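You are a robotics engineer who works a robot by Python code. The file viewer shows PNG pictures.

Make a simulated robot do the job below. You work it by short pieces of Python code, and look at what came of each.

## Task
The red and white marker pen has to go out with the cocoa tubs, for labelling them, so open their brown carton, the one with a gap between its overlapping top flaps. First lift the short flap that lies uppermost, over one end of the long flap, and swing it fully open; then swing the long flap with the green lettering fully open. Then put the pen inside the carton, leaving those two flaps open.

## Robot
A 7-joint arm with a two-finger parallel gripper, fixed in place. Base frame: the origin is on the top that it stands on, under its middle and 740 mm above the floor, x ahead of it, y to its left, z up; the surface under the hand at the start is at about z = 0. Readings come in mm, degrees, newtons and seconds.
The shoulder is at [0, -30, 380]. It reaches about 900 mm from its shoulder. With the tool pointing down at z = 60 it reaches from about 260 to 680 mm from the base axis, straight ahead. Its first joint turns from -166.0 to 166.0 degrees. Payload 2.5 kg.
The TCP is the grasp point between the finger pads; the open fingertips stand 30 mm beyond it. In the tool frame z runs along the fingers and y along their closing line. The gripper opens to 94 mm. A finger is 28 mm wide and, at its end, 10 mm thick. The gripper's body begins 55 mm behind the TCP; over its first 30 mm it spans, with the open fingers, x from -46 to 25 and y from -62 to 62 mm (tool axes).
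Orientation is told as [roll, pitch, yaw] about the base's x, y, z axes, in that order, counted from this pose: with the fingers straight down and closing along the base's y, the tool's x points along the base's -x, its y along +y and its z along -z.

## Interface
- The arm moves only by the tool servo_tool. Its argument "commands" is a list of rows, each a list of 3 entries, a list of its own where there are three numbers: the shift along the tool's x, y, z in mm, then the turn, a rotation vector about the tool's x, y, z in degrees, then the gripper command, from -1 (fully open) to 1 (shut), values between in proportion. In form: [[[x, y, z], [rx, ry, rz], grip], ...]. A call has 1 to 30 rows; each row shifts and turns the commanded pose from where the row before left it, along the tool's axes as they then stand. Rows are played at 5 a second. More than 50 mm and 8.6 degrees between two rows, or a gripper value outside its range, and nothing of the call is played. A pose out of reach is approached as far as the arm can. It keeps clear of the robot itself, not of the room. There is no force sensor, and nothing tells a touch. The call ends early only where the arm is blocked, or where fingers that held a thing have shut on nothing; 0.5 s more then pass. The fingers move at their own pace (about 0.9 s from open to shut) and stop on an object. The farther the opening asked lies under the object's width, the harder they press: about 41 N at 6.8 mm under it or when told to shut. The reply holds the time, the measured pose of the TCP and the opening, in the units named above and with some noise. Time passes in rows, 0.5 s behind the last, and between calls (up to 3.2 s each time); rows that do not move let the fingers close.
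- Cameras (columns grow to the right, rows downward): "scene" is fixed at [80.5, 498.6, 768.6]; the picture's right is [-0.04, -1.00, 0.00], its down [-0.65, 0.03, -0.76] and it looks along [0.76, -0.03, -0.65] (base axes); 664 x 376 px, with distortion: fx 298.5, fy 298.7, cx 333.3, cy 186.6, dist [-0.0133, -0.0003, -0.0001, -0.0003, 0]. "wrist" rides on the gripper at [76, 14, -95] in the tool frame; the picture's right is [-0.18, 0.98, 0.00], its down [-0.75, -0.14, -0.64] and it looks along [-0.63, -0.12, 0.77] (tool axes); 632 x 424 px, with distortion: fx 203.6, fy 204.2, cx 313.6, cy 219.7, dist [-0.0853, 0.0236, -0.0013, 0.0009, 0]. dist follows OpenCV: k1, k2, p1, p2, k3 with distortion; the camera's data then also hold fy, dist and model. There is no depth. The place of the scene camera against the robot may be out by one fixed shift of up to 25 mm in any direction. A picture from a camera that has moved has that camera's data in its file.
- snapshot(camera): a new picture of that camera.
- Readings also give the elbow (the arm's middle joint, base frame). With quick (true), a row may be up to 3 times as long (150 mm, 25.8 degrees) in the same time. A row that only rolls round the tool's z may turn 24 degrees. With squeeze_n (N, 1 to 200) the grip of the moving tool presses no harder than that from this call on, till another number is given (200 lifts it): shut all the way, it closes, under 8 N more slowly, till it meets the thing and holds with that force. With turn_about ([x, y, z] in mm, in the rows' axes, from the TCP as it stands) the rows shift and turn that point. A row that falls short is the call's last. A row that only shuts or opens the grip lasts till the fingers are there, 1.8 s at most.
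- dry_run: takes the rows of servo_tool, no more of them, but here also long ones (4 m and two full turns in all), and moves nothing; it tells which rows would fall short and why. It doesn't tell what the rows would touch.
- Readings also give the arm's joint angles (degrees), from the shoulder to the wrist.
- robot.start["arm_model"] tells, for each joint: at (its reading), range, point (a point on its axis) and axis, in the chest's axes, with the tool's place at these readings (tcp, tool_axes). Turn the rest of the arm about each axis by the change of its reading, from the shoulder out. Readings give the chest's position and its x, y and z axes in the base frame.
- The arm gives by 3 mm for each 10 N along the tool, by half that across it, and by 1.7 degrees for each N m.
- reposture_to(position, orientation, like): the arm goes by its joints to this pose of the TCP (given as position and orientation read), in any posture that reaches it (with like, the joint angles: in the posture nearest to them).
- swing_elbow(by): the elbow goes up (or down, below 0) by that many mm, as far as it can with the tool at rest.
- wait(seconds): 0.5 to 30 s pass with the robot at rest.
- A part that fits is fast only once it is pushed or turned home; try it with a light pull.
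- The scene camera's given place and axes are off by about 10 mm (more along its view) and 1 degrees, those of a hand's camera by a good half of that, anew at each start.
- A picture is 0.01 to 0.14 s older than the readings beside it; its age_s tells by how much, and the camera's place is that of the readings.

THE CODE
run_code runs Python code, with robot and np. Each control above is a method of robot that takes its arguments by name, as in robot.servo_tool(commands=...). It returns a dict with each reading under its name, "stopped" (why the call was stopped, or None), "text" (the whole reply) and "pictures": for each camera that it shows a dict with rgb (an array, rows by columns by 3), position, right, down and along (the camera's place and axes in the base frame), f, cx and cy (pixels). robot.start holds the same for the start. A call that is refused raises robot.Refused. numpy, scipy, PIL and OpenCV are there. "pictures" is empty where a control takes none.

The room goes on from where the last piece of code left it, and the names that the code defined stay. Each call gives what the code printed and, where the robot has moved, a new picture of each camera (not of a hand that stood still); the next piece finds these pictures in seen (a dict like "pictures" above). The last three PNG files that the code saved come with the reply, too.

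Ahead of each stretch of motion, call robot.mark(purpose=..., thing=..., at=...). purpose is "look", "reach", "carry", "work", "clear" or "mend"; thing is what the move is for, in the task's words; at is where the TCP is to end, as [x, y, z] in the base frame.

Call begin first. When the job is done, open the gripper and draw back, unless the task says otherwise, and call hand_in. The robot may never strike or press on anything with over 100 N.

Request:
begin()

```text
The code runs in /workdir/runs/start0.
time_s: 0.0
position: [395.7, 221.3, 531.5]
orientation: [0.0, 0.0, 0.0]
opening: 94.0
joint angles: [-31.8, 17.0, 0.9, 76.6, -0.3, 86.5, 32.7]
elbow: [121.7, 43.3, 718.8]
chest position: [-0.4, 0.3, 380.0]
chest axes: [[1.0, -0.0004, 0.0], [0.0004, 1.0, 0.0], [0.0, 0.0, 1.0]]
at 0 s; pictures: scene, wrist
```

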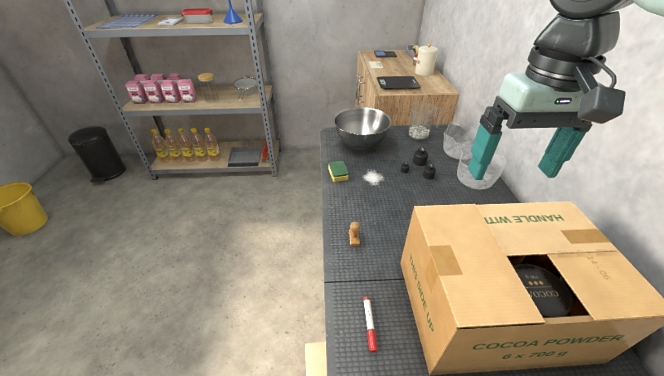

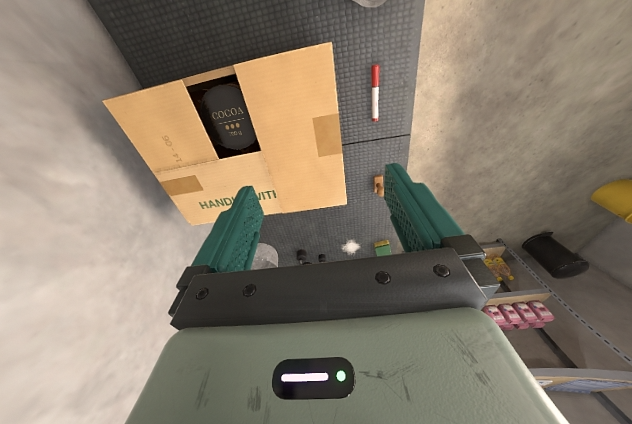

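```python
import cv2, json
from PIL import Image
S=robot.start
print(S.keys())
for k,v in S.items():
    if k!='pictures': print(k, v)
for n,p in S['pictures'].items():
    print(n,{k:(v if k!='rgb' else v.shape) for k,v in p.items()})
def crop(p,x0,y0,x1,y1,s,name):
    im=Image.fromarray(p['rgb'][y0:y1,x0:x1]).resize(((x1-x0)*s,(y1-y0)*s),Image.BICUBIC); im.save(name)
crop(S['pictures']['scene'],344,176,664,376,5,'a.png')
crop(S['pictures']['wrist'],90,20,410,240,5,'b.png')
```

```text
dict_keys(['stopped', 'text', 'time_s', 'position', 'orientation', 'opening', 'joint angles', 'elbow', 'chest position', 'chest axes', 'pictures', 'arm_model'])
stopped None
text time_s: 0.0
position: [395.7, 221.3, 531.5]
orientation: [0.0, 0.0, 0.0]
opening: 94.0
joint angles: [-31.8, 17.0, 0.9, 76.6, -0.3, 86.5, 32.7]
elbow: [121.7, 43.3, 718.8]
chest position: [-0.4, 0.3, 380.0]
chest axes: [[1.0, -0.0004, 0.0], [0.0004, 1.0, 0.0], [0.0, 0.0, 1.0]]
time_s 0.0
position [395.7, 221.3, 531.5]
orientation [0.0, 0.0, 0.0]
opening 94.0
joint angles [-31.8, 17.0, 0.9, 76.6, -0.3, 86.5, 32.7]
elbow [121.7, 43.3, 718.8]
chest position [-0.4, 0.3, 380.0]
chest axes [[1.0, -0.0004, 0.0], [0.0004, 1.0, 0.0], [0.0, 0.0, 1.0]]
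arm_model {'at': [-31.8, 16.98, 0.86, 76.56, -0.25, 86.45, 32.65], 'range': [[-164.0, 164.0], [-84.0, 118.0], [-147.0, 147.0], [2.0, 147.0], [-164.0, 164.0], [-115.0, 115.0], [-172.0, 172.0]], 'point': [[0.0, -30.0, -110.0], [0.0, -30.0, 0.0], [27.2, -13.1, 104.9], [120.8, 45.5, 338.9], [210.1, 102.5, 369.7], [395.4, 221.2, 356.0], [395.4, 221.2, 286.0]], 'axis': [[0.0, 0.0, -1.0], [-0.5269, 0.8499, 0.0], [0.2483, 0.1539, 0.9564], [-0.539, 0.8423, 0.0044], [0.8406, 0.5382, -0.0619], [-0.5392, 0.8422, 0.0], [0.0001, 0.0, -1.0]], 'slides': [False, False, False, False, False, False, False], 'tcp': [395.4, 221.2, 151.0], 'tool_axes': [[-1.0, 0.0004, -0.0001], [0.0004, 1.0, 0.0], [0.0001, 0.0, -1.0]]}
scene {'position': array([ 80.5, 498.6, 768.6]), 'right': array([-0.044, -0.999,  0.   ]), 'down': array([-0.6482,  0.0285, -0.761 ]), 'along': array([ 0.7602, -0.0335, -0.6488]), 'f': 298.5, 'cx': 333.3, 'cy': 186.6, 'fy': 298.7, 'dist': array([-0.0133, -0.0003, -0.0001, -0.0003,  0.    ]), 'model': 'radial', 'age_s': 0.094, 'rgb': (376, 664, 3)}
wrist {'position': array([320.3, 236.6, 624.7]), 'right': array([ 1.849e-01,  9.828e-01, -1.000e-04]), 'down': array([ 0.7543, -0.1419,  0.6409]), 'along': array([ 0.6299, -0.1186, -0.7676]), 'f': 203.6, 'cx': 313.6, 'cy': 219.7, 'fy': 204.2, 'dist': array([-0.0853,  0.0236, -0.0013,  0.0009,  0.    ]), 'model': 'radial', 'age_s': 0.031, 'rgb': (424, 632, 3)}
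at 0 s; pictures: a.png, b.png
```

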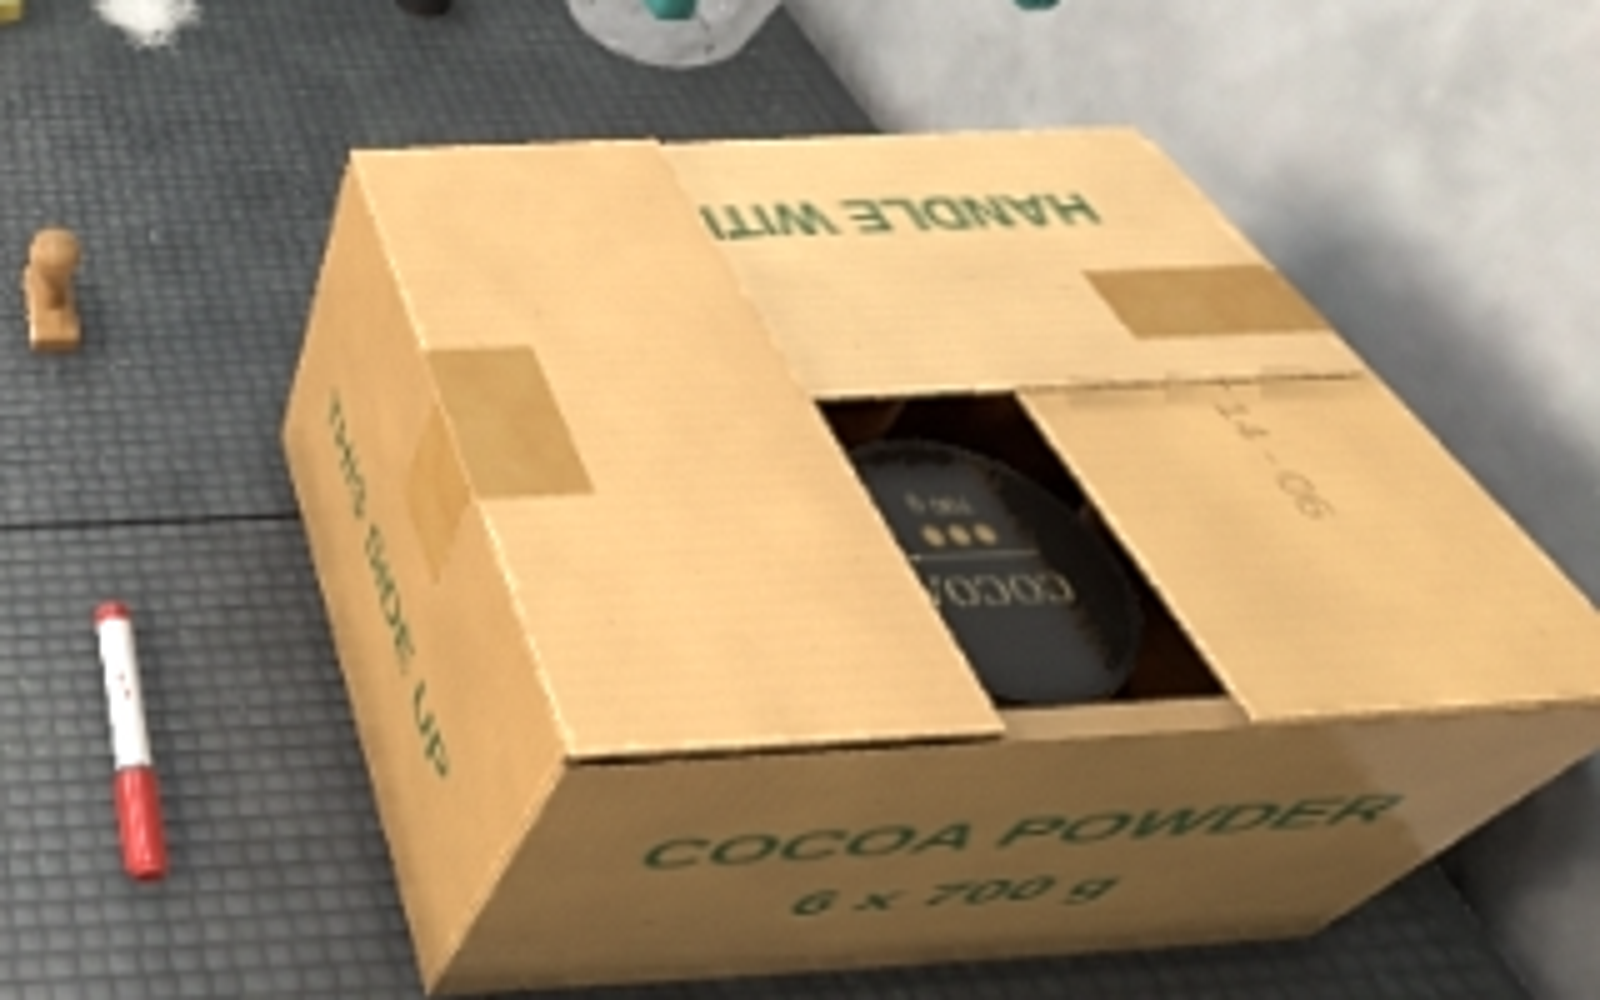

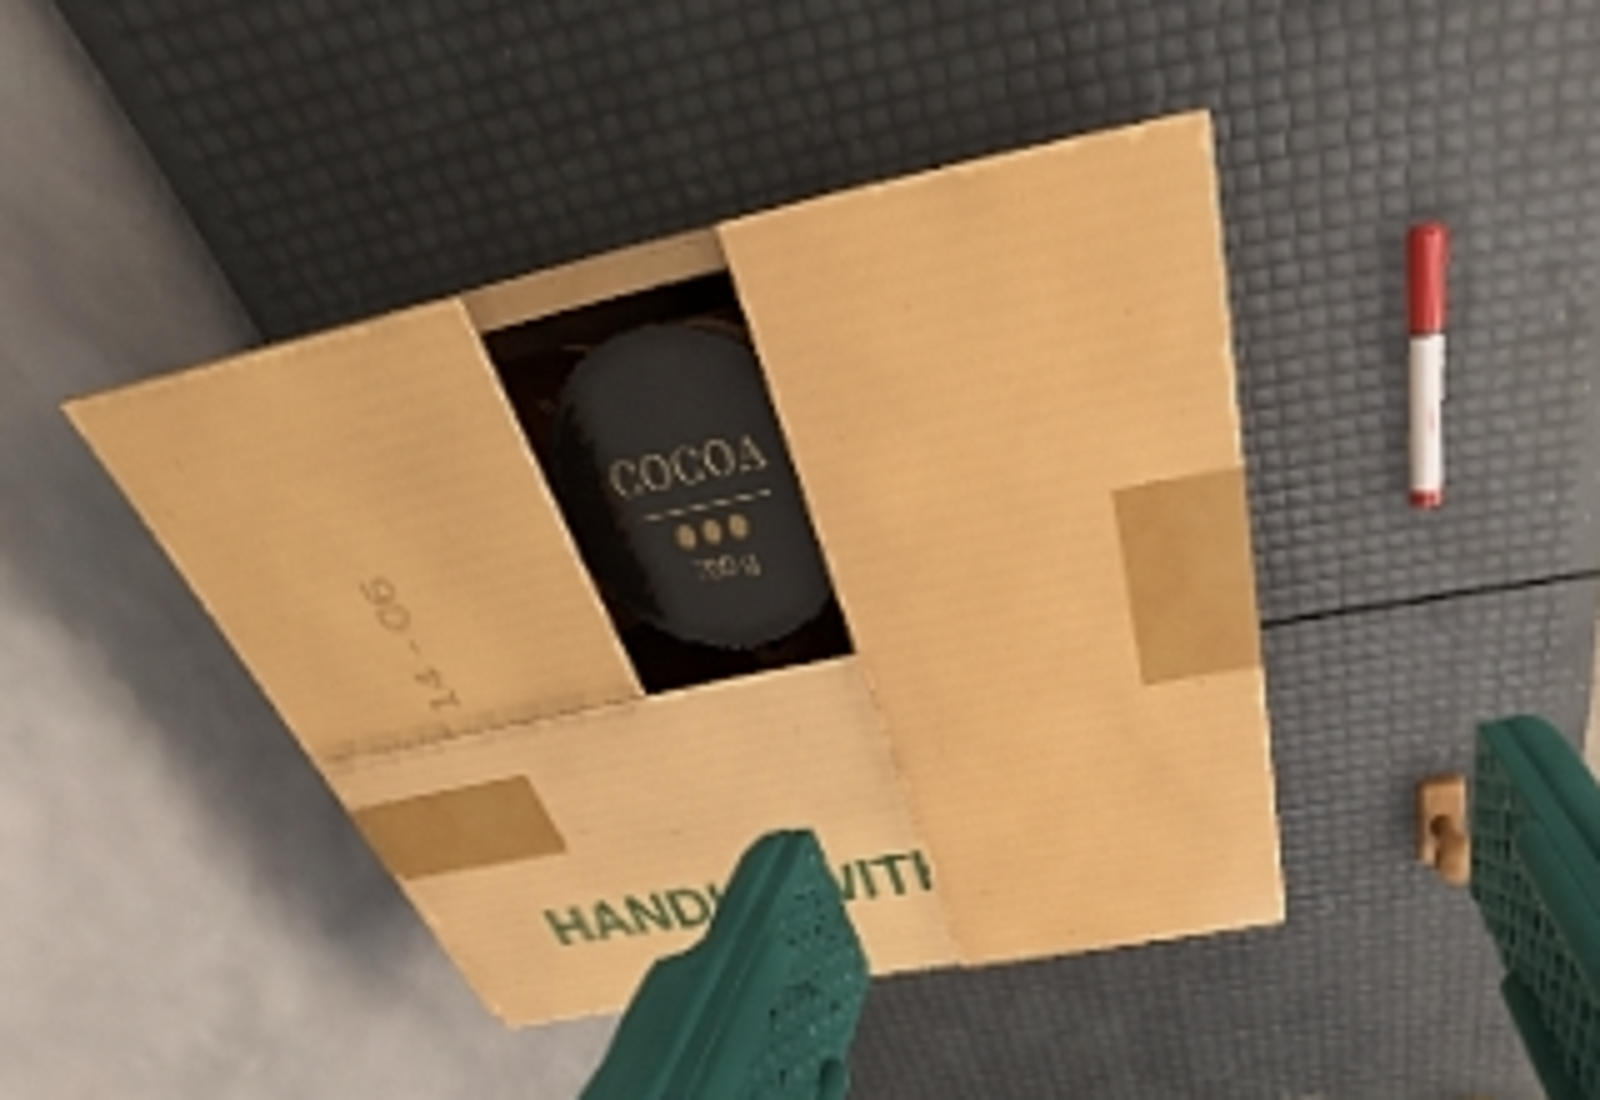

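```python
from scipy.spatial.transform import Rotation as Rot
from scipy.optimize import least_squares
np.set_printoptions(precision=1,suppress=True,linewidth=160)
def KK(p): return np.array([[p['f'],0,p['cx']],[0,p['fy'],p['cy']],[0,0,1.]])
def RR(p): return np.array([p['right'],p['down'],p['along']]).T
def ray(p,uv):
    n=cv2.undistortPointsIter(np.array([[uv]],float),KK(p),np.array(p['dist']),None,None,(cv2.TERM_CRITERIA_COUNT|cv2.TERM_CRITERIA_EPS,100,1e-9))[0,0]
    d=RR(p)@np.array([n[0],n[1],1]); return np.array(p['position'],float),d/np.linalg.norm(d)
def proj(p,P):
    P=np.atleast_2d(np.array(P,float)); c=(P-p['position'])@RR(p)
    return cv2.projectPoints(c,np.zeros(3),np.zeros(3),KK(p),np.array(p['dist']))[0][:,0]
def onz(p,uv,z):
    o,d=ray(p,uv); return o+d*(z-o[2])/d[2]
def tri(obs):
    A=np.zeros((3,3));b=np.zeros(3);rs=[]
    for p,uv in obs:
        o,d=ray(p,uv);M=np.eye(3)-np.outer(d,d);A+=M;b+=M@o;rs.append((o,M))
    X=np.linalg.solve(A,b);return X,[round(float(np.linalg.norm(M@(X-o))),1) for o,M in rs]
def un(uv,x0,y0,s): return ((uv[0]+.5)/s-.5+x0,(uv[1]+.5)/s-.5+y0)
sc=S['pictures']['scene'];w0=S['pictures']['wrist']
pts={'A':((567,757),(1210,110)),'B':((352,152),(1284,920)),'C':((1137,128),(508,1027)),'E':((1003,733),(719,227)),'F':((655,140),(962,965)),'G':((815,400),(856,652)),'H':((1015,392),(646,695)),'I':((1252,720),(459,297)),'cap':((146,876),(1428,224)),'end':((110,605),(1427,506)),'t1':((533,346),(1143,686)),'t2':((594,492),(1113,491)),'t3':((1083,270),(567,851)),'t4':((1137,338),(526,773))}
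pts={k:(un(a,344,176,5),un(b,90,20,5)) for k,(a,b) in pts.items()}
for k,(a,b) in pts.items(): print(k,*tri([(sc,a),(w0,b)]))
for uv in [(430,995),(284,435),(1312,932)]: print(onz(sc,un(uv,344,176,5),0))
crop(sc,0,0,664,376,3,'a.png');crop(w0,0,0,632,424,3,'b.png')
```

```text
A [308.4 267.3 237.3] [2.0, 2.0]
B [617.7 264.2 229.2] [6.4, 6.4]
C [556.9 -81.1 295.5] [3.6, 3.6]
E [306.  114.4 246.5] [0.4, 0.4]
F [607.6 110.2 240.6] [7.6, 7.6]
G [442.8 115.4 253.1] [3.1, 3.1]
H [440.2  31.6 257.6] [2.9, 2.9]
I [304.6  25.4 249.6] [0.4, 0.4]
cap [364.9 388.5  -3.5] [2.3, 2.3]
end [505.3 387.2  -4.1] [4.4, 4.4]
t1 [483.4 218.5 241.1] [4.8, 4.8]
t2 [408.6 220.3 243.8] [3.8, 3.8]
t3 [488.9 -20.7 276.4] [3.5, 3.5]
t4 [453.7 -21.4 274.1] [2.2, 2.2]
[308.1 267.5   0. ]
[614.1 269.5   0. ]
[ 311.6 -159.9    0. ]
at 0 s; pictures: a.png, b.png
```

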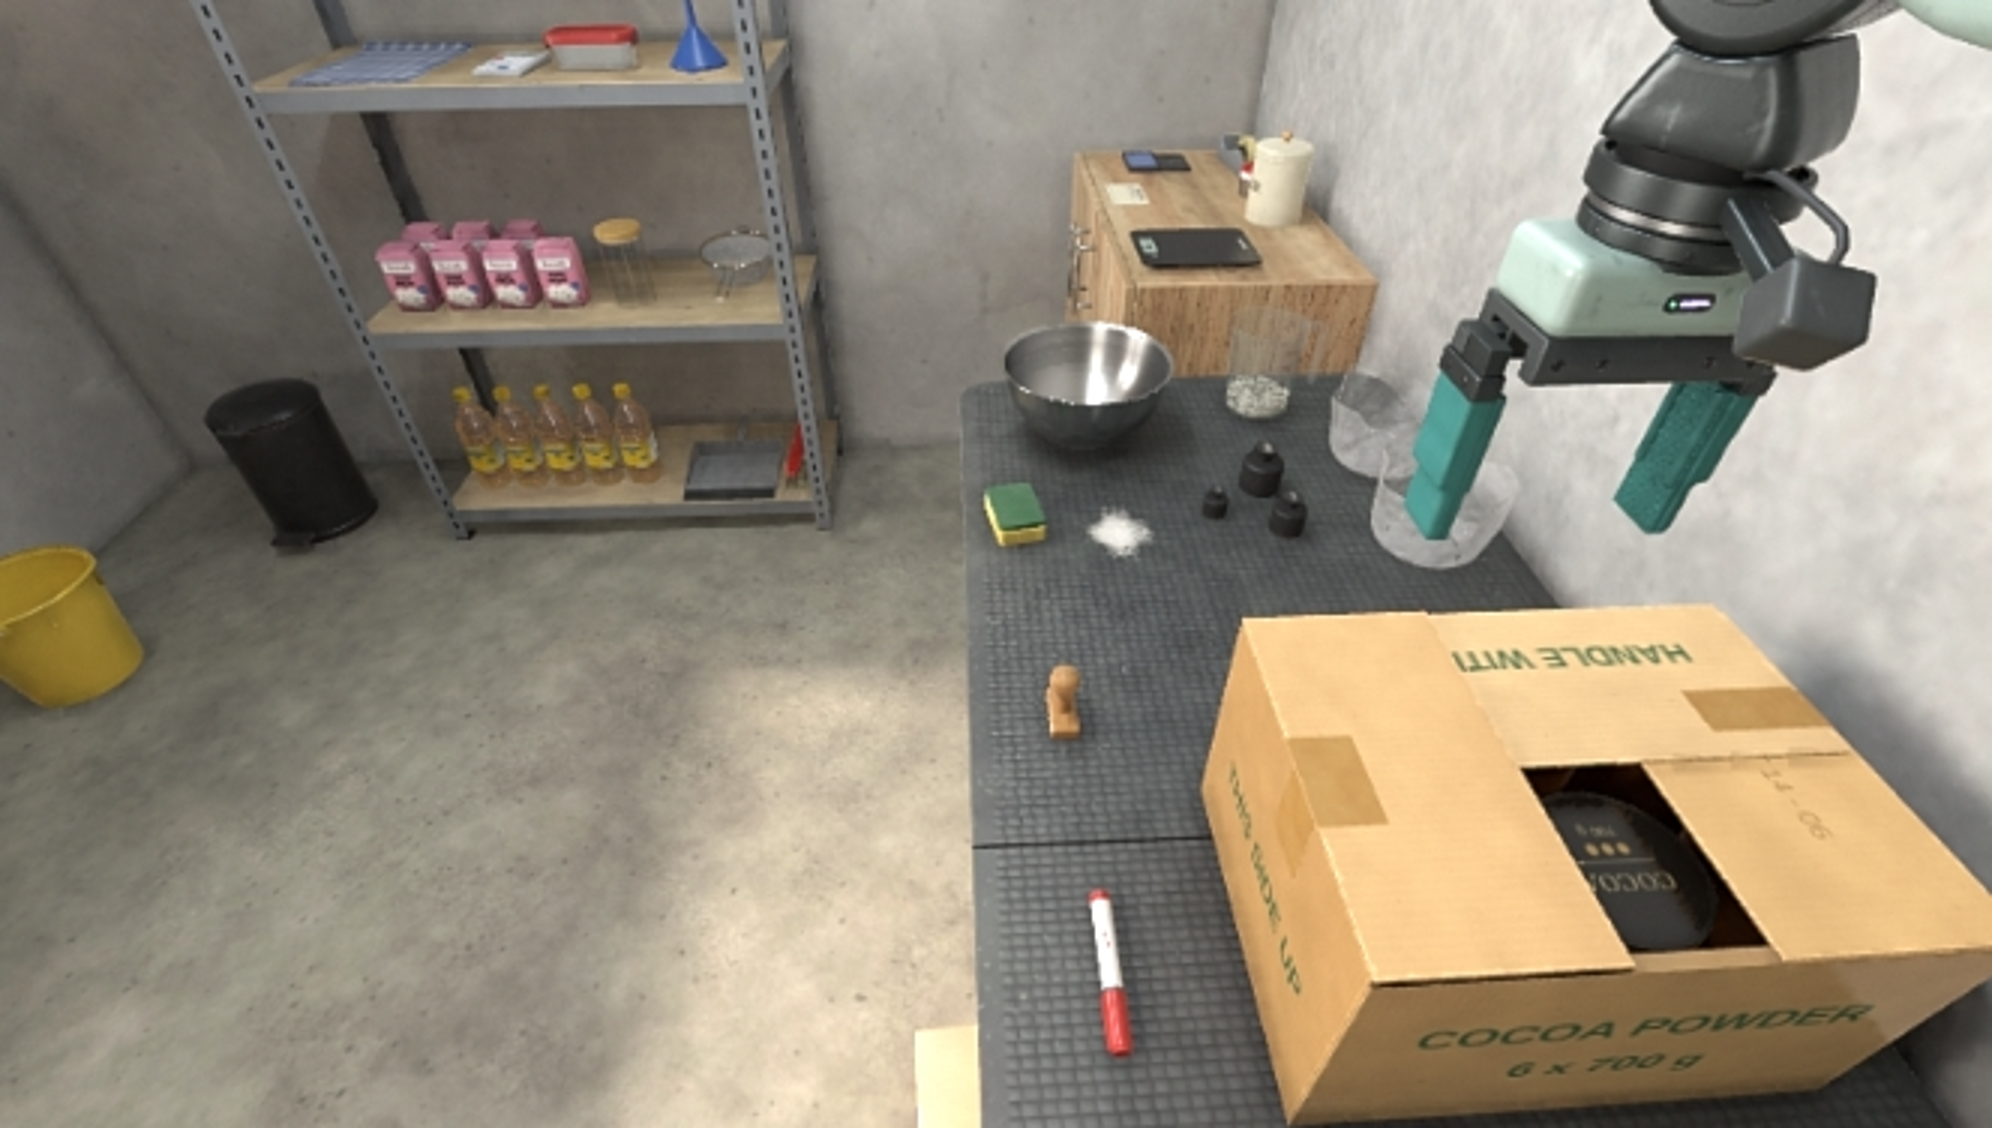

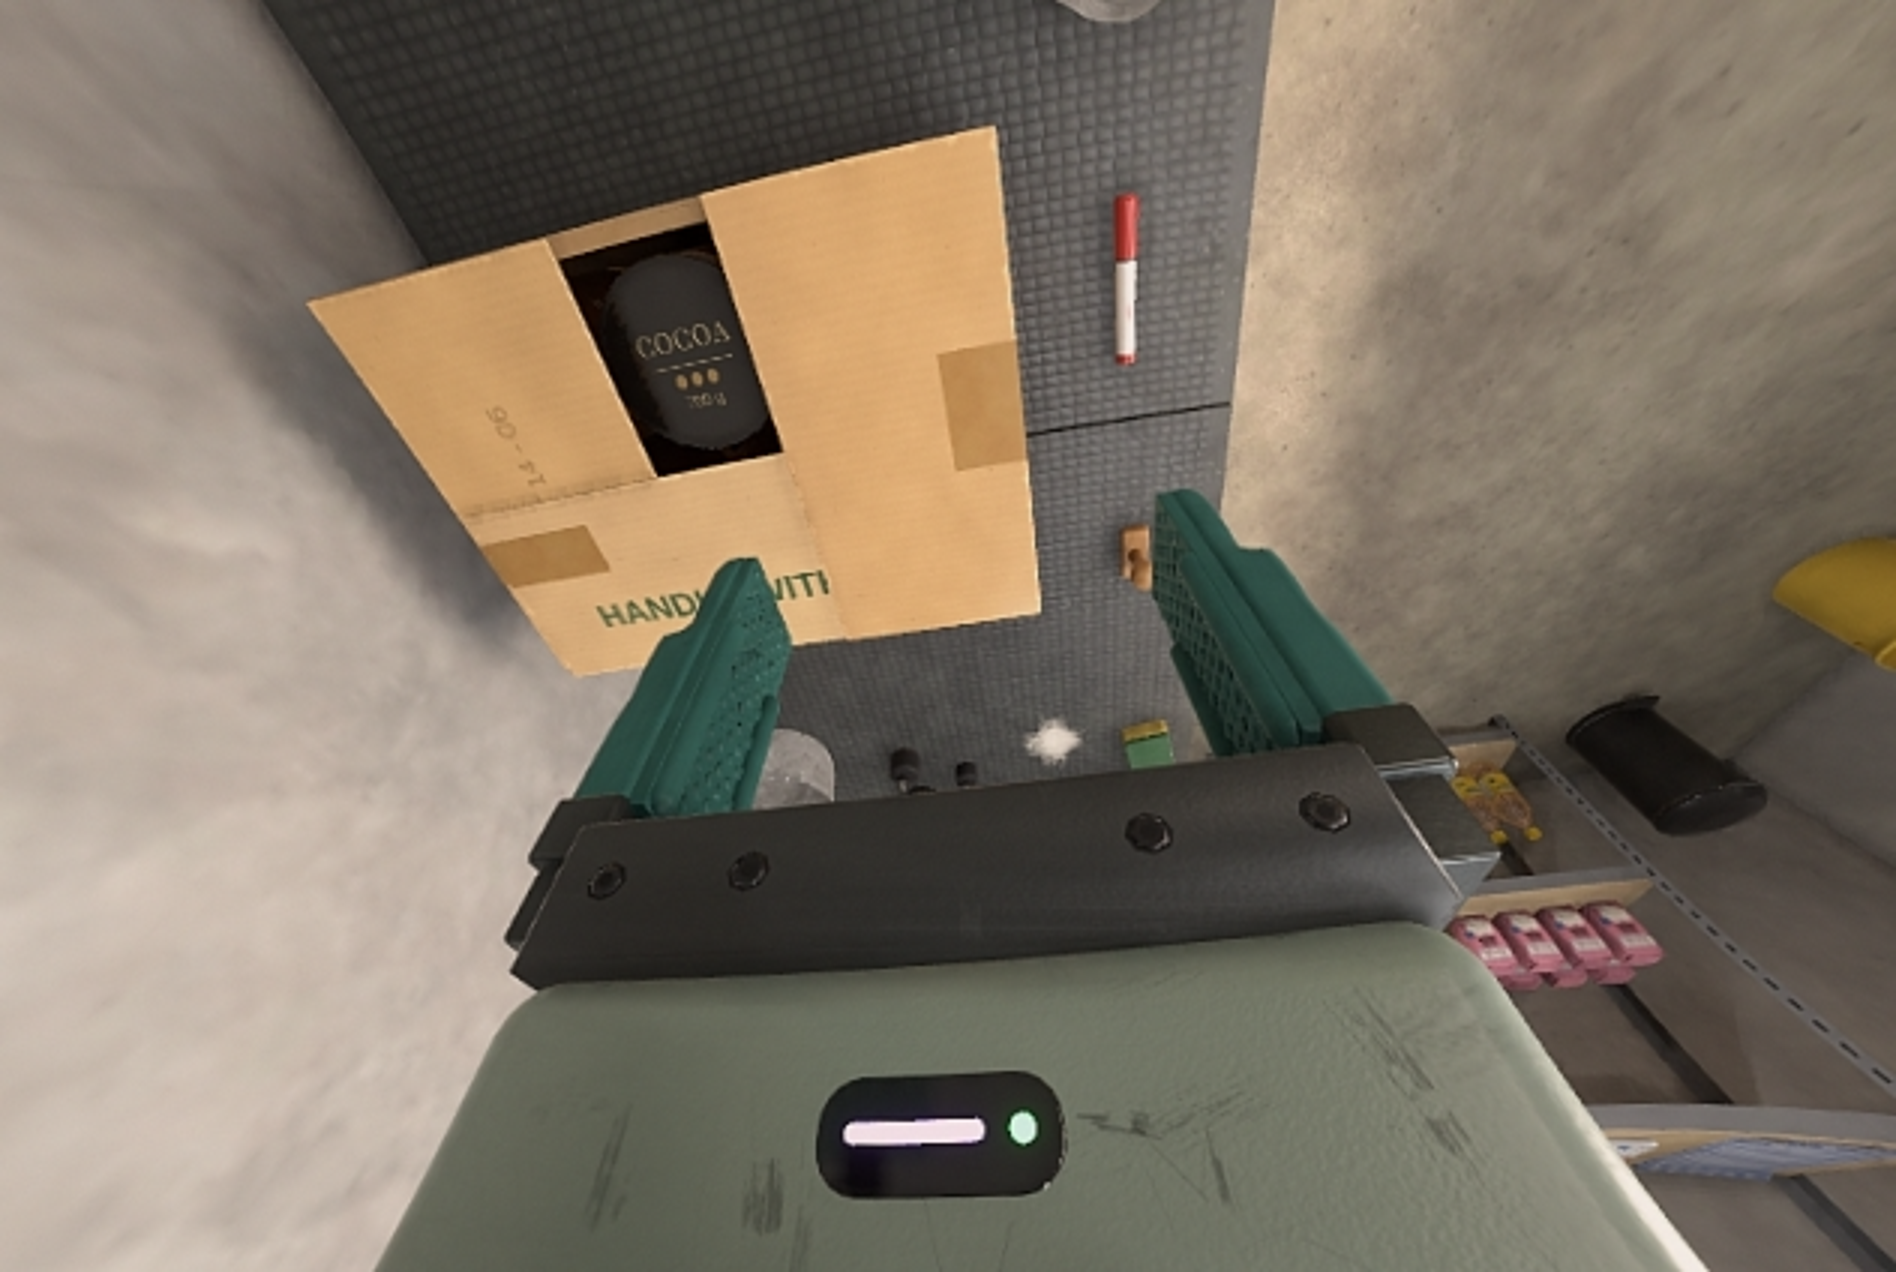

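```python
def avg(cam,n=6):
    ps=[robot.snapshot(camera=cam) for i in range(n)]
    p=dict(ps[-1]['pictures'][cam]); p['rgb']=np.mean([q['pictures'][cam]['rgb'].astype(float) for q in ps],0).round().astype(np.uint8)
    p['position']=np.mean([q['pictures'][cam]['position'] for q in ps],0)
    return p,ps
sc,ps=avg('scene');w0,pw=avg('wrist')
print(pw[-1]['text']);print(pw[-1].keys())
print([q['pictures']['wrist']['position'] for q in pw])
crop(sc,450,60,640,190,8,'a.png');crop(w0,200,150,460,290,6,'b.png')
im=w0['rgb'][60:170,170:280].astype(float); im=255*(im/255)**0.45
Image.fromarray(im.astype(np.uint8)).resize((1100,1100),Image.BICUBIC).save('c.png')
```

```text
taken
dict_keys(['stopped', 'text', 'taken', 'pictures'])
[array([320.3, 236.6, 624.7]), array([320.3, 236.6, 624.7]), array([320.3, 236.6, 624.7]), array([320.3, 236.6, 624.7]), array([320.3, 236.6, 624.7]), array([320.3, 236.6, 624.7])]
at 0 s; pictures: a.png, b.png, c.png
```

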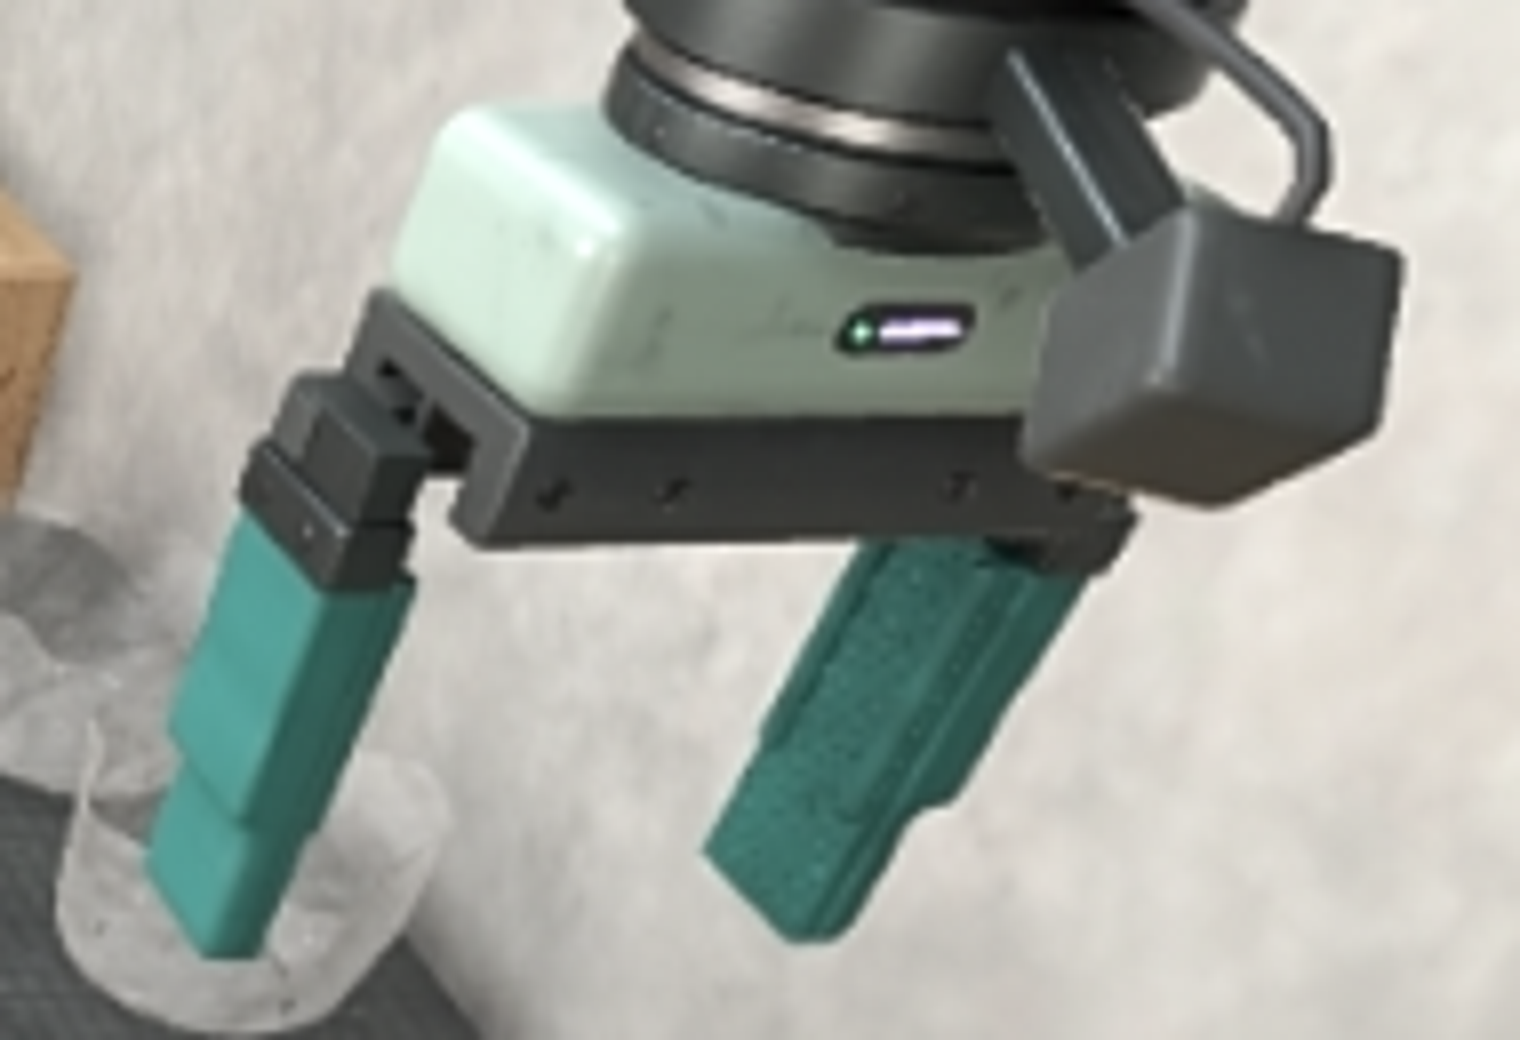

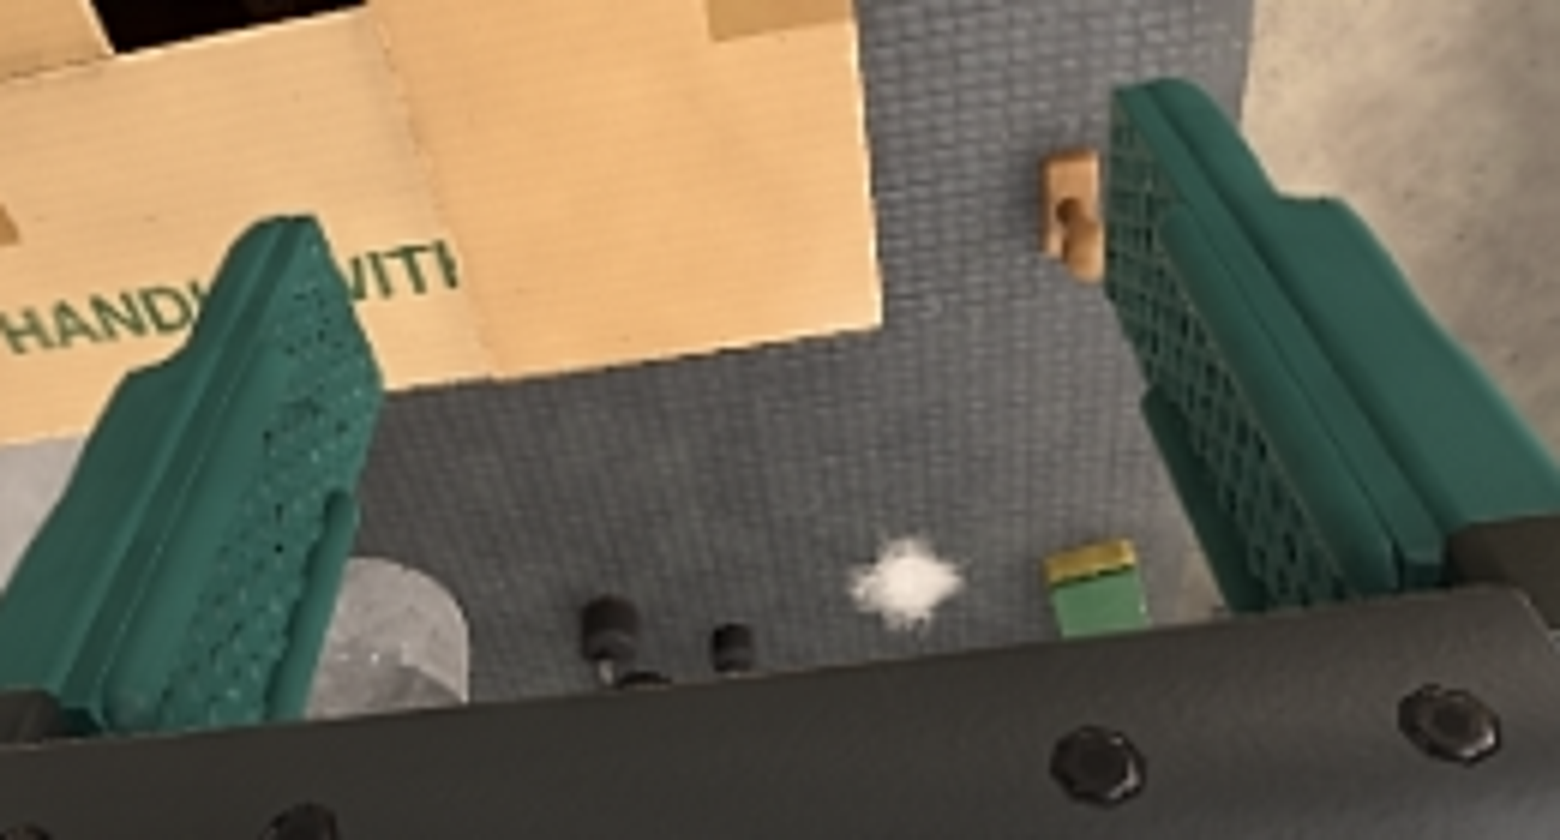

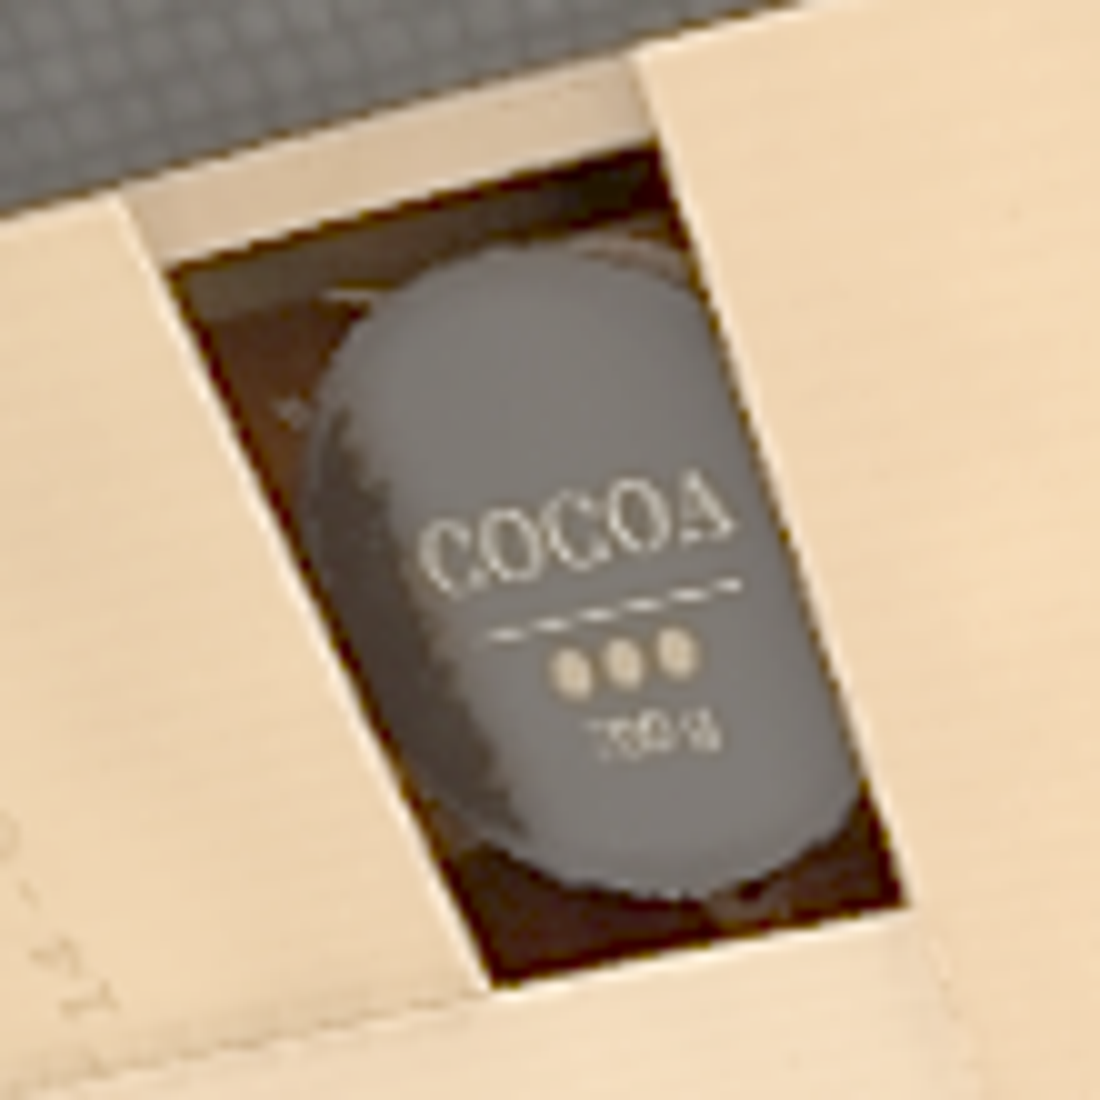

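```python
R0=np.diag([-1.,1,-1])
def Rof(ori): return Rot.from_euler('xyz',ori,degrees=True).as_matrix()@R0
def adj(p,dp,dr,Rt=None):
    q=dict(p); Rm=RR(p); u,_,vt=np.linalg.svd(Rm); Rm=u@vt
    if Rt is None: Rt=np.eye(3)
    q['position']=np.array(p['position'])+Rt@dp
    Rm=Rot.from_rotvec(Rt@np.radians(dr)).as_matrix()@Rm
    q['right'],q['down'],q['along']=Rm.T; return q
T0=np.array([395.4,221.3,531.2])
fw=[((1,-47),(313,215)),((-1,-47),(385,392)),((1,47),(1114,88)),((-1,47),(1106,290))]
fs=[((-1,-47),(703,852)),((1,-47),(793,941)),((1,47),(258,958))]
free={k:pts[k] for k in ['t1','t2','t3','t4','cap','end']}
free['dot']=(un((958,536),344,176,5),un((623,664),170,60,10))
free['salt']=(un((1120,533),0,0,3),un((908,584),200,150,6))
fk=list(free)
def boxpts(b):
    x0,y0,yaw,W,L,H,fs_,fl=b
    c,s=np.cos(np.radians(yaw)),np.sin(np.radians(yaw))
    f=lambda u,v,z: np.array([x0+c*u+s*v,y0+s*u-c*v,z])
    return dict(A=f(0,0,H),B=f(W,0,H),C=f(W,L,H-3),D=f(0,L,H-6),E=f(0,fs_,H),F=f(W,fs_,H),G=f(W-fl,fs_,H-2),H=f(W-fl,L-fs_,H-5),I=f(0,L-fs_,H-6),A0=f(0,0,0),B0=f(W,0,0),D0=f(0,L,0))
def res(x,pr=False):
    s=adj(sc,x[0:3],x[3:6]);w=adj(w0,x[6:9],x[9:12],R0);B=boxpts(x[12:20]);hw=x[20]
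    r=[x[0:3]/12,x[3:6]/1,x[6:9]/5,x[9:12]/.6,[(hw-13)/2]]
    def add(n,p,P,uv,sg=0.7):
        e=proj(p,P)[0]-uv; r.append(e/sg)
        if pr: print(n,e)
    for k in 'ABCEFGHI': add(k+'s',s,B[k],pts[k][0]);add(k+'w',w,B[k],pts[k][1])
    add('Dw',w,B['D'],un((62,405),90,20,5))
    for k,uv in zip(['A0','B0','D0'],[(430,995),(284,435),(1312,932)]): add(k,s,B[k],un(uv,344,176,5))
    for (a,y),uv in fw: add('fw',w,T0+R0@[a*hw,y,30],un(uv,200,150,6),1.5)
    for (a,y),uv in fs: add('fs',s,T0+R0@[a*hw,y,30],un(uv,450,60,8),1)
    for i,k in enumerate(fk):
        P=x[21+3*i:24+3*i];add(k,s,P,free[k][0]);add(k,w,P,free[k][1])
        if k in('t1','t2'): r.append([(P[2]-x[17])/1.5])
        if k in('t3','t4'): r.append([(P[2]-x[17]+3)/1.5])
        if k in('cap','end'): r.append([(P[2]-9)/3])
        if k=='salt': r.append([P[2]/3])
    return np.concatenate(r)
x0=np.r_[np.zeros(12),308,267,0,305,420,240,155,160,13,np.concatenate([tri([(sc,free[k][0]),(w0,free[k][1])])[0] for k in fk])]
o=least_squares(res,x0);x=o.x;res(x,True)
cov=np.linalg.inv(o.jac.T@o.jac);sd=np.sqrt(np.diag(cov))
print(o.cost);print(x[:12],sd[:12]);print(x[12:21],sd[12:21])
for i,k in enumerate(fk): print(k,x[21+3*i:24+3*i])
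print(boxpts(x[12:20]))
```

```text
As [-0.4 -0.1]
Aw [0.2 0.2]
Bs [-0.8  0.5]
Bw [ 0.5 -0.3]
Cs [-0.  -0.6]
Cw [-0.1  0.4]
Es [ 0.7 -0.8]
Ew [-1.2  0.1]
Fs [0.7 0.3]
Fw [-0.   0.1]
Gs [-1.3 -0. ]
Gw [0.2 0.4]
Hs [0.8 0.2]
Hw [-0.6 -0.2]
Is [0.1 0.1]
Iw [-0.2 -0.2]
Dw [ 0.8 -0.8]
A0 [ 0.3 -0.1]
B0 [ 0.2 -0.2]
D0 [-0.8  0.2]
fw [0.1 0.6]
fw [ 0.3 -0.1]
fw [-0.1 -0.3]
fw [-0.2 -1. ]
fs [-0.  -0.7]
fs [-0.1 -0.3]
fs [0.6 0.4]
t1 [-0.3  0.2]
t1 [-0.3  0.1]
t2 [-0.3  0.4]
t2 [-0.2  0.3]
t3 [0.1 0.3]
t3 [0.2 0.3]
t4 [-0.   0.3]
t4 [-0.   0.3]
cap [ 0.3 -0.2]
cap [ 0.3 -0.2]
end [0.3 0.1]
end [0.3 0.2]
dot [0.1 0. ]
dot [0.1 0.1]
salt [ 0.  -0.3]
salt [ 0.  -0.3]
16.71577436798833
[ -3.9 -13.  -11.3   0.6  -0.4  -0.6   4.4  -6.1  -3.3  -0.4  -0.3  -0.4] [3.1 3.1 1.9 0.2 0.2 0.4 1.1 1.  1.4 0.2 0.2 0.4]
[304.4 263.2  -0.3 303.3 414.2 233.7 159.6 158.9  13.5] [1.6 1.3 0.4 1.5 2.1 1.2 1.  1.3 0.5]
t1 [481.7 212.3 234. ]
t2 [406.8 213.9 234.2]
t3 [510.6 -61.8 230.8]
t4 [470.2 -60.  230.9]
cap [360.  384.3   7.6]
end [497.6 382.8   8.7]
dot [398.1  51.3 200.4]
salt [1026.3  280.1   -0.1]
{'A': array([304.4, 263.2, 233.7]), 'B': array([607.7, 261.4, 233.7]), 'C': array([ 605.2, -152.8,  230.7]), 'D': array([ 301.9, -151. ,  227.7]), 'E': array([303.4, 103.6, 233.7]), 'F': array([606.7, 101.8, 233.7]), 'G': array([447.9, 102.7, 231.7]), 'H': array([447.3,   7.8, 228.7]), 'I': array([302.8,   8.6, 227.7]), 'A0': array([304.4, 263.2,   0. ]), 'B0': array([607.7, 261.4,   0. ]), 'D0': array([ 301.9, -151. ,    0. ])}
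at 0 s; pictures: none, as the robot has not moved
```

```python
cal=x[:12].copy()
def SC(p): return adj(p,cal[0:3],cal[3:6])
sA=SC(sc); wA=adj(w0,cal[6:9],cal[9:12],R0)
print('wall',[onz(wA,un(u,0,0,3),0) for u in [(270,10),(420,260)]],[onz(sA,un(u,0,0,3),0) for u in [(1555,603),(1510,540),(1950,1120)]])
print('glass',onz(sA,un((1440,567),0,0,3),0),'stamp',onz(sA,un((1065,735),0,0,3),0),'edge',onz(sA,un((975,850),0,0,3),0),'cup',[onz(wA,un(u,0,0,3),0) for u in [(1110,22),(1060,2),(1158,2)]])
cmdP=np.array([395.4,221.3,531.2]);cmdR=R0.copy()
def rows_from(poses,P=None,Rm=None):
    P=cmdP if P is None else P; Rm=cmdR if Rm is None else Rm
    rows=[]
    for p,r,g in poses:
        rows.append([[float(v) for v in Rm.T@(p-P)],[float(v) for v in Rot.from_matrix(Rm.T@r).as_rotvec(degrees=True)],float(g)]);P,Rm=p,r
    return rows
from scipy.interpolate import PchipInterpolator
from scipy.spatial.transform import Slerp
def timed(dense,v=35,w=7,ramp=2.5):
    # dense: list of (p,R,g); resample with eased start and end
    P=np.array([d[0] for d in dense]);Q=Rot.from_matrix([d[1] for d in dense]);G=np.array([d[2] for d in dense],float)
    ds=np.maximum(np.linalg.norm(np.diff(P,axis=0),axis=1)/v,np.degrees((Q[:-1].inv()*Q[1:]).magnitude())/w)+1e-9
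    s=np.r_[0,np.cumsum(ds)];n=1
    while True:
        k=np.arange(n);vel=np.minimum(1,np.minimum(k+1,n-k)/(ramp+.5))
        if vel.sum()>=s[-1]:break
        n+=1
    t=np.minimum(np.cumsum(vel)/vel.sum()*s[-1],s[-1]);sl=Slerp(s,Q)
    return [(np.array([np.interp(a,s,P[:,i]) for i in range(3)]),sl(a).as_matrix(),float(np.interp(a,s,G))) for a in t]
def spline(wps,n=200):
    P=np.array([d[0] for d in wps],float);Q=Rot.from_matrix([d[1] for d in wps]);G=[d[2] for d in wps]
    s=np.r_[0,np.cumsum(np.linalg.norm(np.diff(P,axis=0),axis=1)+2*np.degrees((Q[:-1].inv()*Q[1:]).magnitude())+1e-6)]
    Qm=Q.mean();rv=(Qm.inv()*Q).as_rotvec()
    f=PchipInterpolator(s,np.c_[P,rv,G]);o=f(np.linspace(0,s[-1],n))
    return [(a[:3],(Qm*Rot.from_rotvec(a[3:6])).as_matrix(),float(np.clip(a[6],-1,1))) for a in o]
log=[]
def go(poses,**kw):
    global cmdP,cmdR,last
    assert len(poses)<=30,len(poses)
    r=robot.servo_tool(commands=rows_from(poses),**kw);cmdP,cmdR=poses[-1][0].copy(),poses[-1][1].copy();last=r;log.append(r)
    print(r['text']);print('stopped',r['stopped'],'err',np.array(r['position'])-cmdP,'rot err',np.round(Rot.from_matrix(Rof(r['orientation'])@cmdR.T).as_rotvec(degrees=True),2));return r
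ctip=np.array([0,-47,30.])
def tipS(xx,y,z,th): 
    Rm=Rof([th,0,0]);return (np.array([xx,y,z])-Rm@ctip,Rm,-1)
pre=tipS(405,68,252,60)
p1=timed(spline([(cmdP,cmdR,-1),pre]))
print(len(p1),pre[0])
d=robot.dry_run(commands=rows_from(p1));print(d)
def arcS(phi,r,th,xx=405): return tipS(xx,262.5-r*np.cos(np.radians(phi)),231+r*np.sin(np.radians(phi)),th)
test=[pre,tipS(405,125,214,60)]+[arcS(f,135,t) for f,t in [(20,58),(60,40),(90,28),(120,15),(150,5),(180,0),(210,0)]]
print(robot.dry_run(commands=rows_from(test))['text'])
```

```text
wall [array([ 140. , -232.6,    0. ]), array([ 286.8, -240.3,    0. ])] [array([ 849.7, -235.2,    0. ]), array([ 974.3, -240.1,    0. ]), array([ 272.8, -235.8,    0. ])]
glass [ 926.1 -122.3    0. ] stamp [683.8 392.8   0. ] edge [551.7 493.    0. ] cup [array([251.3, 373.5,   0. ]), array([234.5, 337.4,   0. ]), array([246.7, 408.5,   0. ])]
11 [405.   65.5 307.7]
{'stopped': None, 'text': 'every row is in reach', 'every row is in reach': '', 'pictures': {}}
every row is in reach
at 0 s; pictures: scene, wrist
```

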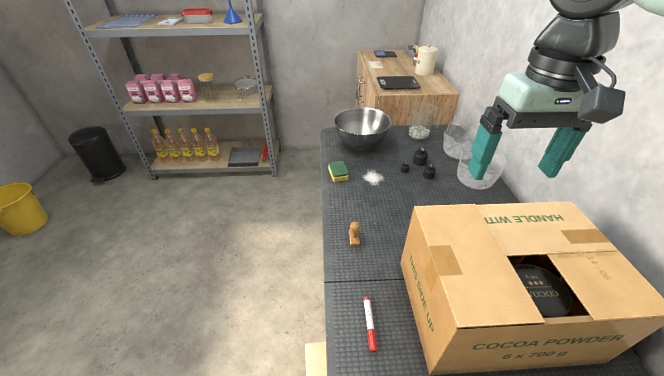

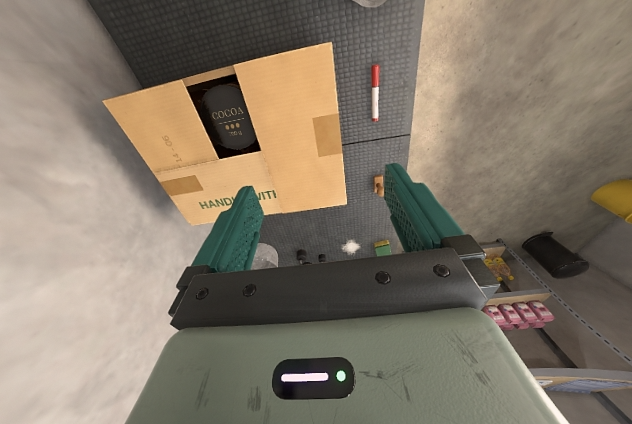

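```python
AM=S['arm_model'];ch=np.array([0,0,380.])
def fk(q):
    Rm=np.eye(3);t=np.zeros(3);Ps=[];As=[]
    for i in range(7):
        a=np.array(AM['axis'][i]);a=a/np.linalg.norm(a);p=np.array(AM['point'][i])+ch
        Ps.append(Rm@p+t);As.append(Rm@a)
        r=Rot.from_rotvec(a*np.radians(q[i]-AM['at'][i])).as_matrix();t=t+Rm@(p-r@p);Rm=Rm@r
    return Rm@(np.array(AM['tcp'])+ch)+t,Rm@np.array(AM['tool_axes']).T,np.array(Ps),np.array(As)
def sim(poses,q):
    q=np.array(q,float)
    for p,r,g in poses:
        for it in range(40):
            P,Rm,Ps,As=fk(q);J=np.r_[np.cross(As,P-Ps).T/300,As.T]
            e=np.r_[(p-P)/300,Rot.from_matrix(r@Rm.T).as_rotvec()];dq=J.T@np.linalg.solve(J@J.T+1e-4*np.eye(6),e);q+=np.degrees(dq*min(1,.08/max(1e-9,np.abs(dq).max())))
        print(p,q,'elbow',Ps[3],'wrist',Ps[5])
    return q
q=sim(p1,AM['at']);print();q=sim(test,q)
```

```text
[395.8 215.5 522.9] [-30.4  15.8   0.8  79.7   1.7  83.3  30.9] elbow [116.4  38.8 721.9] wrist [395.8 207.6 727.8]
[396.5 204.  506.4] [-27.5  13.7   0.6  85.8   5.9  77.5  26.9] elbow [108.7  26.9 726.5] wrist [396.5 180.2 710. ]
[397.5 186.7 481.5] [-23.   11.5   0.1  93.8  13.   69.8  19.1] elbow [100.8  12.8 730.9] wrist [397.6 139.4 681. ]
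[398.6 169.4 456.7] [-18.4  10.5  -0.5 100.8  21.3  63.9   9.2] elbow [ 98.3   2.3 732.8] wrist [398.6  99.3 649.3]
[399.7 152.1 431.9] [-13.5  10.8  -0.9 106.8  30.6  60.   -2.4] elbow [102.3  -6.1 732.3] wrist [399.7  60.1 615.1]
[400.7 134.8 407. ] [ -8.5  12.4  -1.2 111.7  40.2  58.4 -15.2] elbow [113.6 -13.9 729.3] wrist [400.8  22.1 578.3]
[401.8 117.4 382.2] [ -3.3  15.3  -1.2 115.5  49.   58.9 -28. ] elbow [132.1 -23.2 723. ] wrist [401.8 -14.3 539.2]
[402.9 100.1 357.4] [  1.8  19.5  -1.  118.1  56.4  61.4 -39.9] elbow [157.  -35.7 712.4] wrist [402.9 -49.  498. ]
[403.9  82.8 332.5] [  6.7  24.8  -0.7 119.4  61.7  65.1 -50.3] elbow [186.  -52.4 696.3] wrist [403.9 -81.6 454.9]
[404.6  71.3 316. ] [  9.8  28.9  -0.3 119.5  64.1  68.  -56.3] elbow [206.4 -66.  682.1] wrist [ 404.7 -102.1  425.3]
[405.   65.5 307.7] [ 11.3  31.1  -0.1 119.3  65.   69.6 -59. ] elbow [216.5 -73.5 673.9] wrist [ 405.  -112.   410.2]

[405.   65.5 307.7] [ 11.3  31.1  -0.1 119.3  65.   69.6 -59. ] elbow [216.5 -73.5 673.9] wrist [ 405.  -112.   410.2]
[405.  122.5 269.7] [  6.6  35.7   3.7 121.1  72.9  62.1 -63.4] elbow [242.3 -55.6 655.2] wrist [405.  -55.  372.2]
[405.  135.1 332.9] [  4.1  26.3   3.4 120.3  69.2  63.1 -51.8] elbow [195.  -41.7 691.4] wrist [405.  -38.7 441.6]
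[405.  211.7 401.1] [-12.7  16.1   3.  110.5  49.5  53.2 -15.3] elbow [133.2   1.9 721.2] wrist [405.   79.9 558.1]
[405.  289.9 414.6] [-27.6  19.6   1.7  97.9  30.5  52.3  12.3] elbow [139.3  44.  712.1] wrist [405.  193.7 595.6]
[405.  367.6 389.1] [-42.   30.5  -2.4  81.9  14.8  58.7  33.3] elbow [163.  114.4 676.2] wrist [405.  314.6 587.1]
[405.  423.6 332.5] [-50.   43.7  -5.4  67.6   7.9  65.4  43.1] elbow [182.2 181.8 618.9] wrist [405.  405.8 536.7]
[405.  444.5 261. ] [-52.8  53.2  -6.7  62.2   5.9  65.   46.3] elbow [193.9 218.1 569.7] wrist [405.  444.5 466. ]
[405.  426.4 193.5] [-51.8  56.   -6.2  69.3   6.3  55.1  44.6] elbow [203.7 221.8 553.9] wrist [405.  426.4 398.5]
at 0 s; pictures: none, as the robot has not moved
```

```python
pre=tipS(405,60,262,52)
robot.mark(purpose="reach",thing="the short flap that lies uppermost",at=[float(v) for v in pre[0]])
r1=go(timed(spline([(cmdP,cmdR,-1),pre]),v=30,w=6))
print(list(r1['pictures']))
```

```text
time_s: 2.7
position: [406.0, 65.3, 317.7]
orientation: [52.1, 0.0, -0.1]
opening: 94.0
joint angles: [9.1, 26.5, -0.2, 119.2, 59.9, 64.2, -51.9]
elbow: [194.8, -61.4, 693.2]
joints allow a turn about the tool's z of: [230.0, -230.0]
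chest position: [-0.4, 0.3, 380.0]
chest axes: [[1.0, 0.0, 0.0], [0.0, 1.0, 0.0], [0.0, 0.0, 1.0]]
stopped None err [1.  0.  0.2] rot err [ 0.1 -0.  -0.1]
[]
at 3 s; pictures: scene, wrist
```

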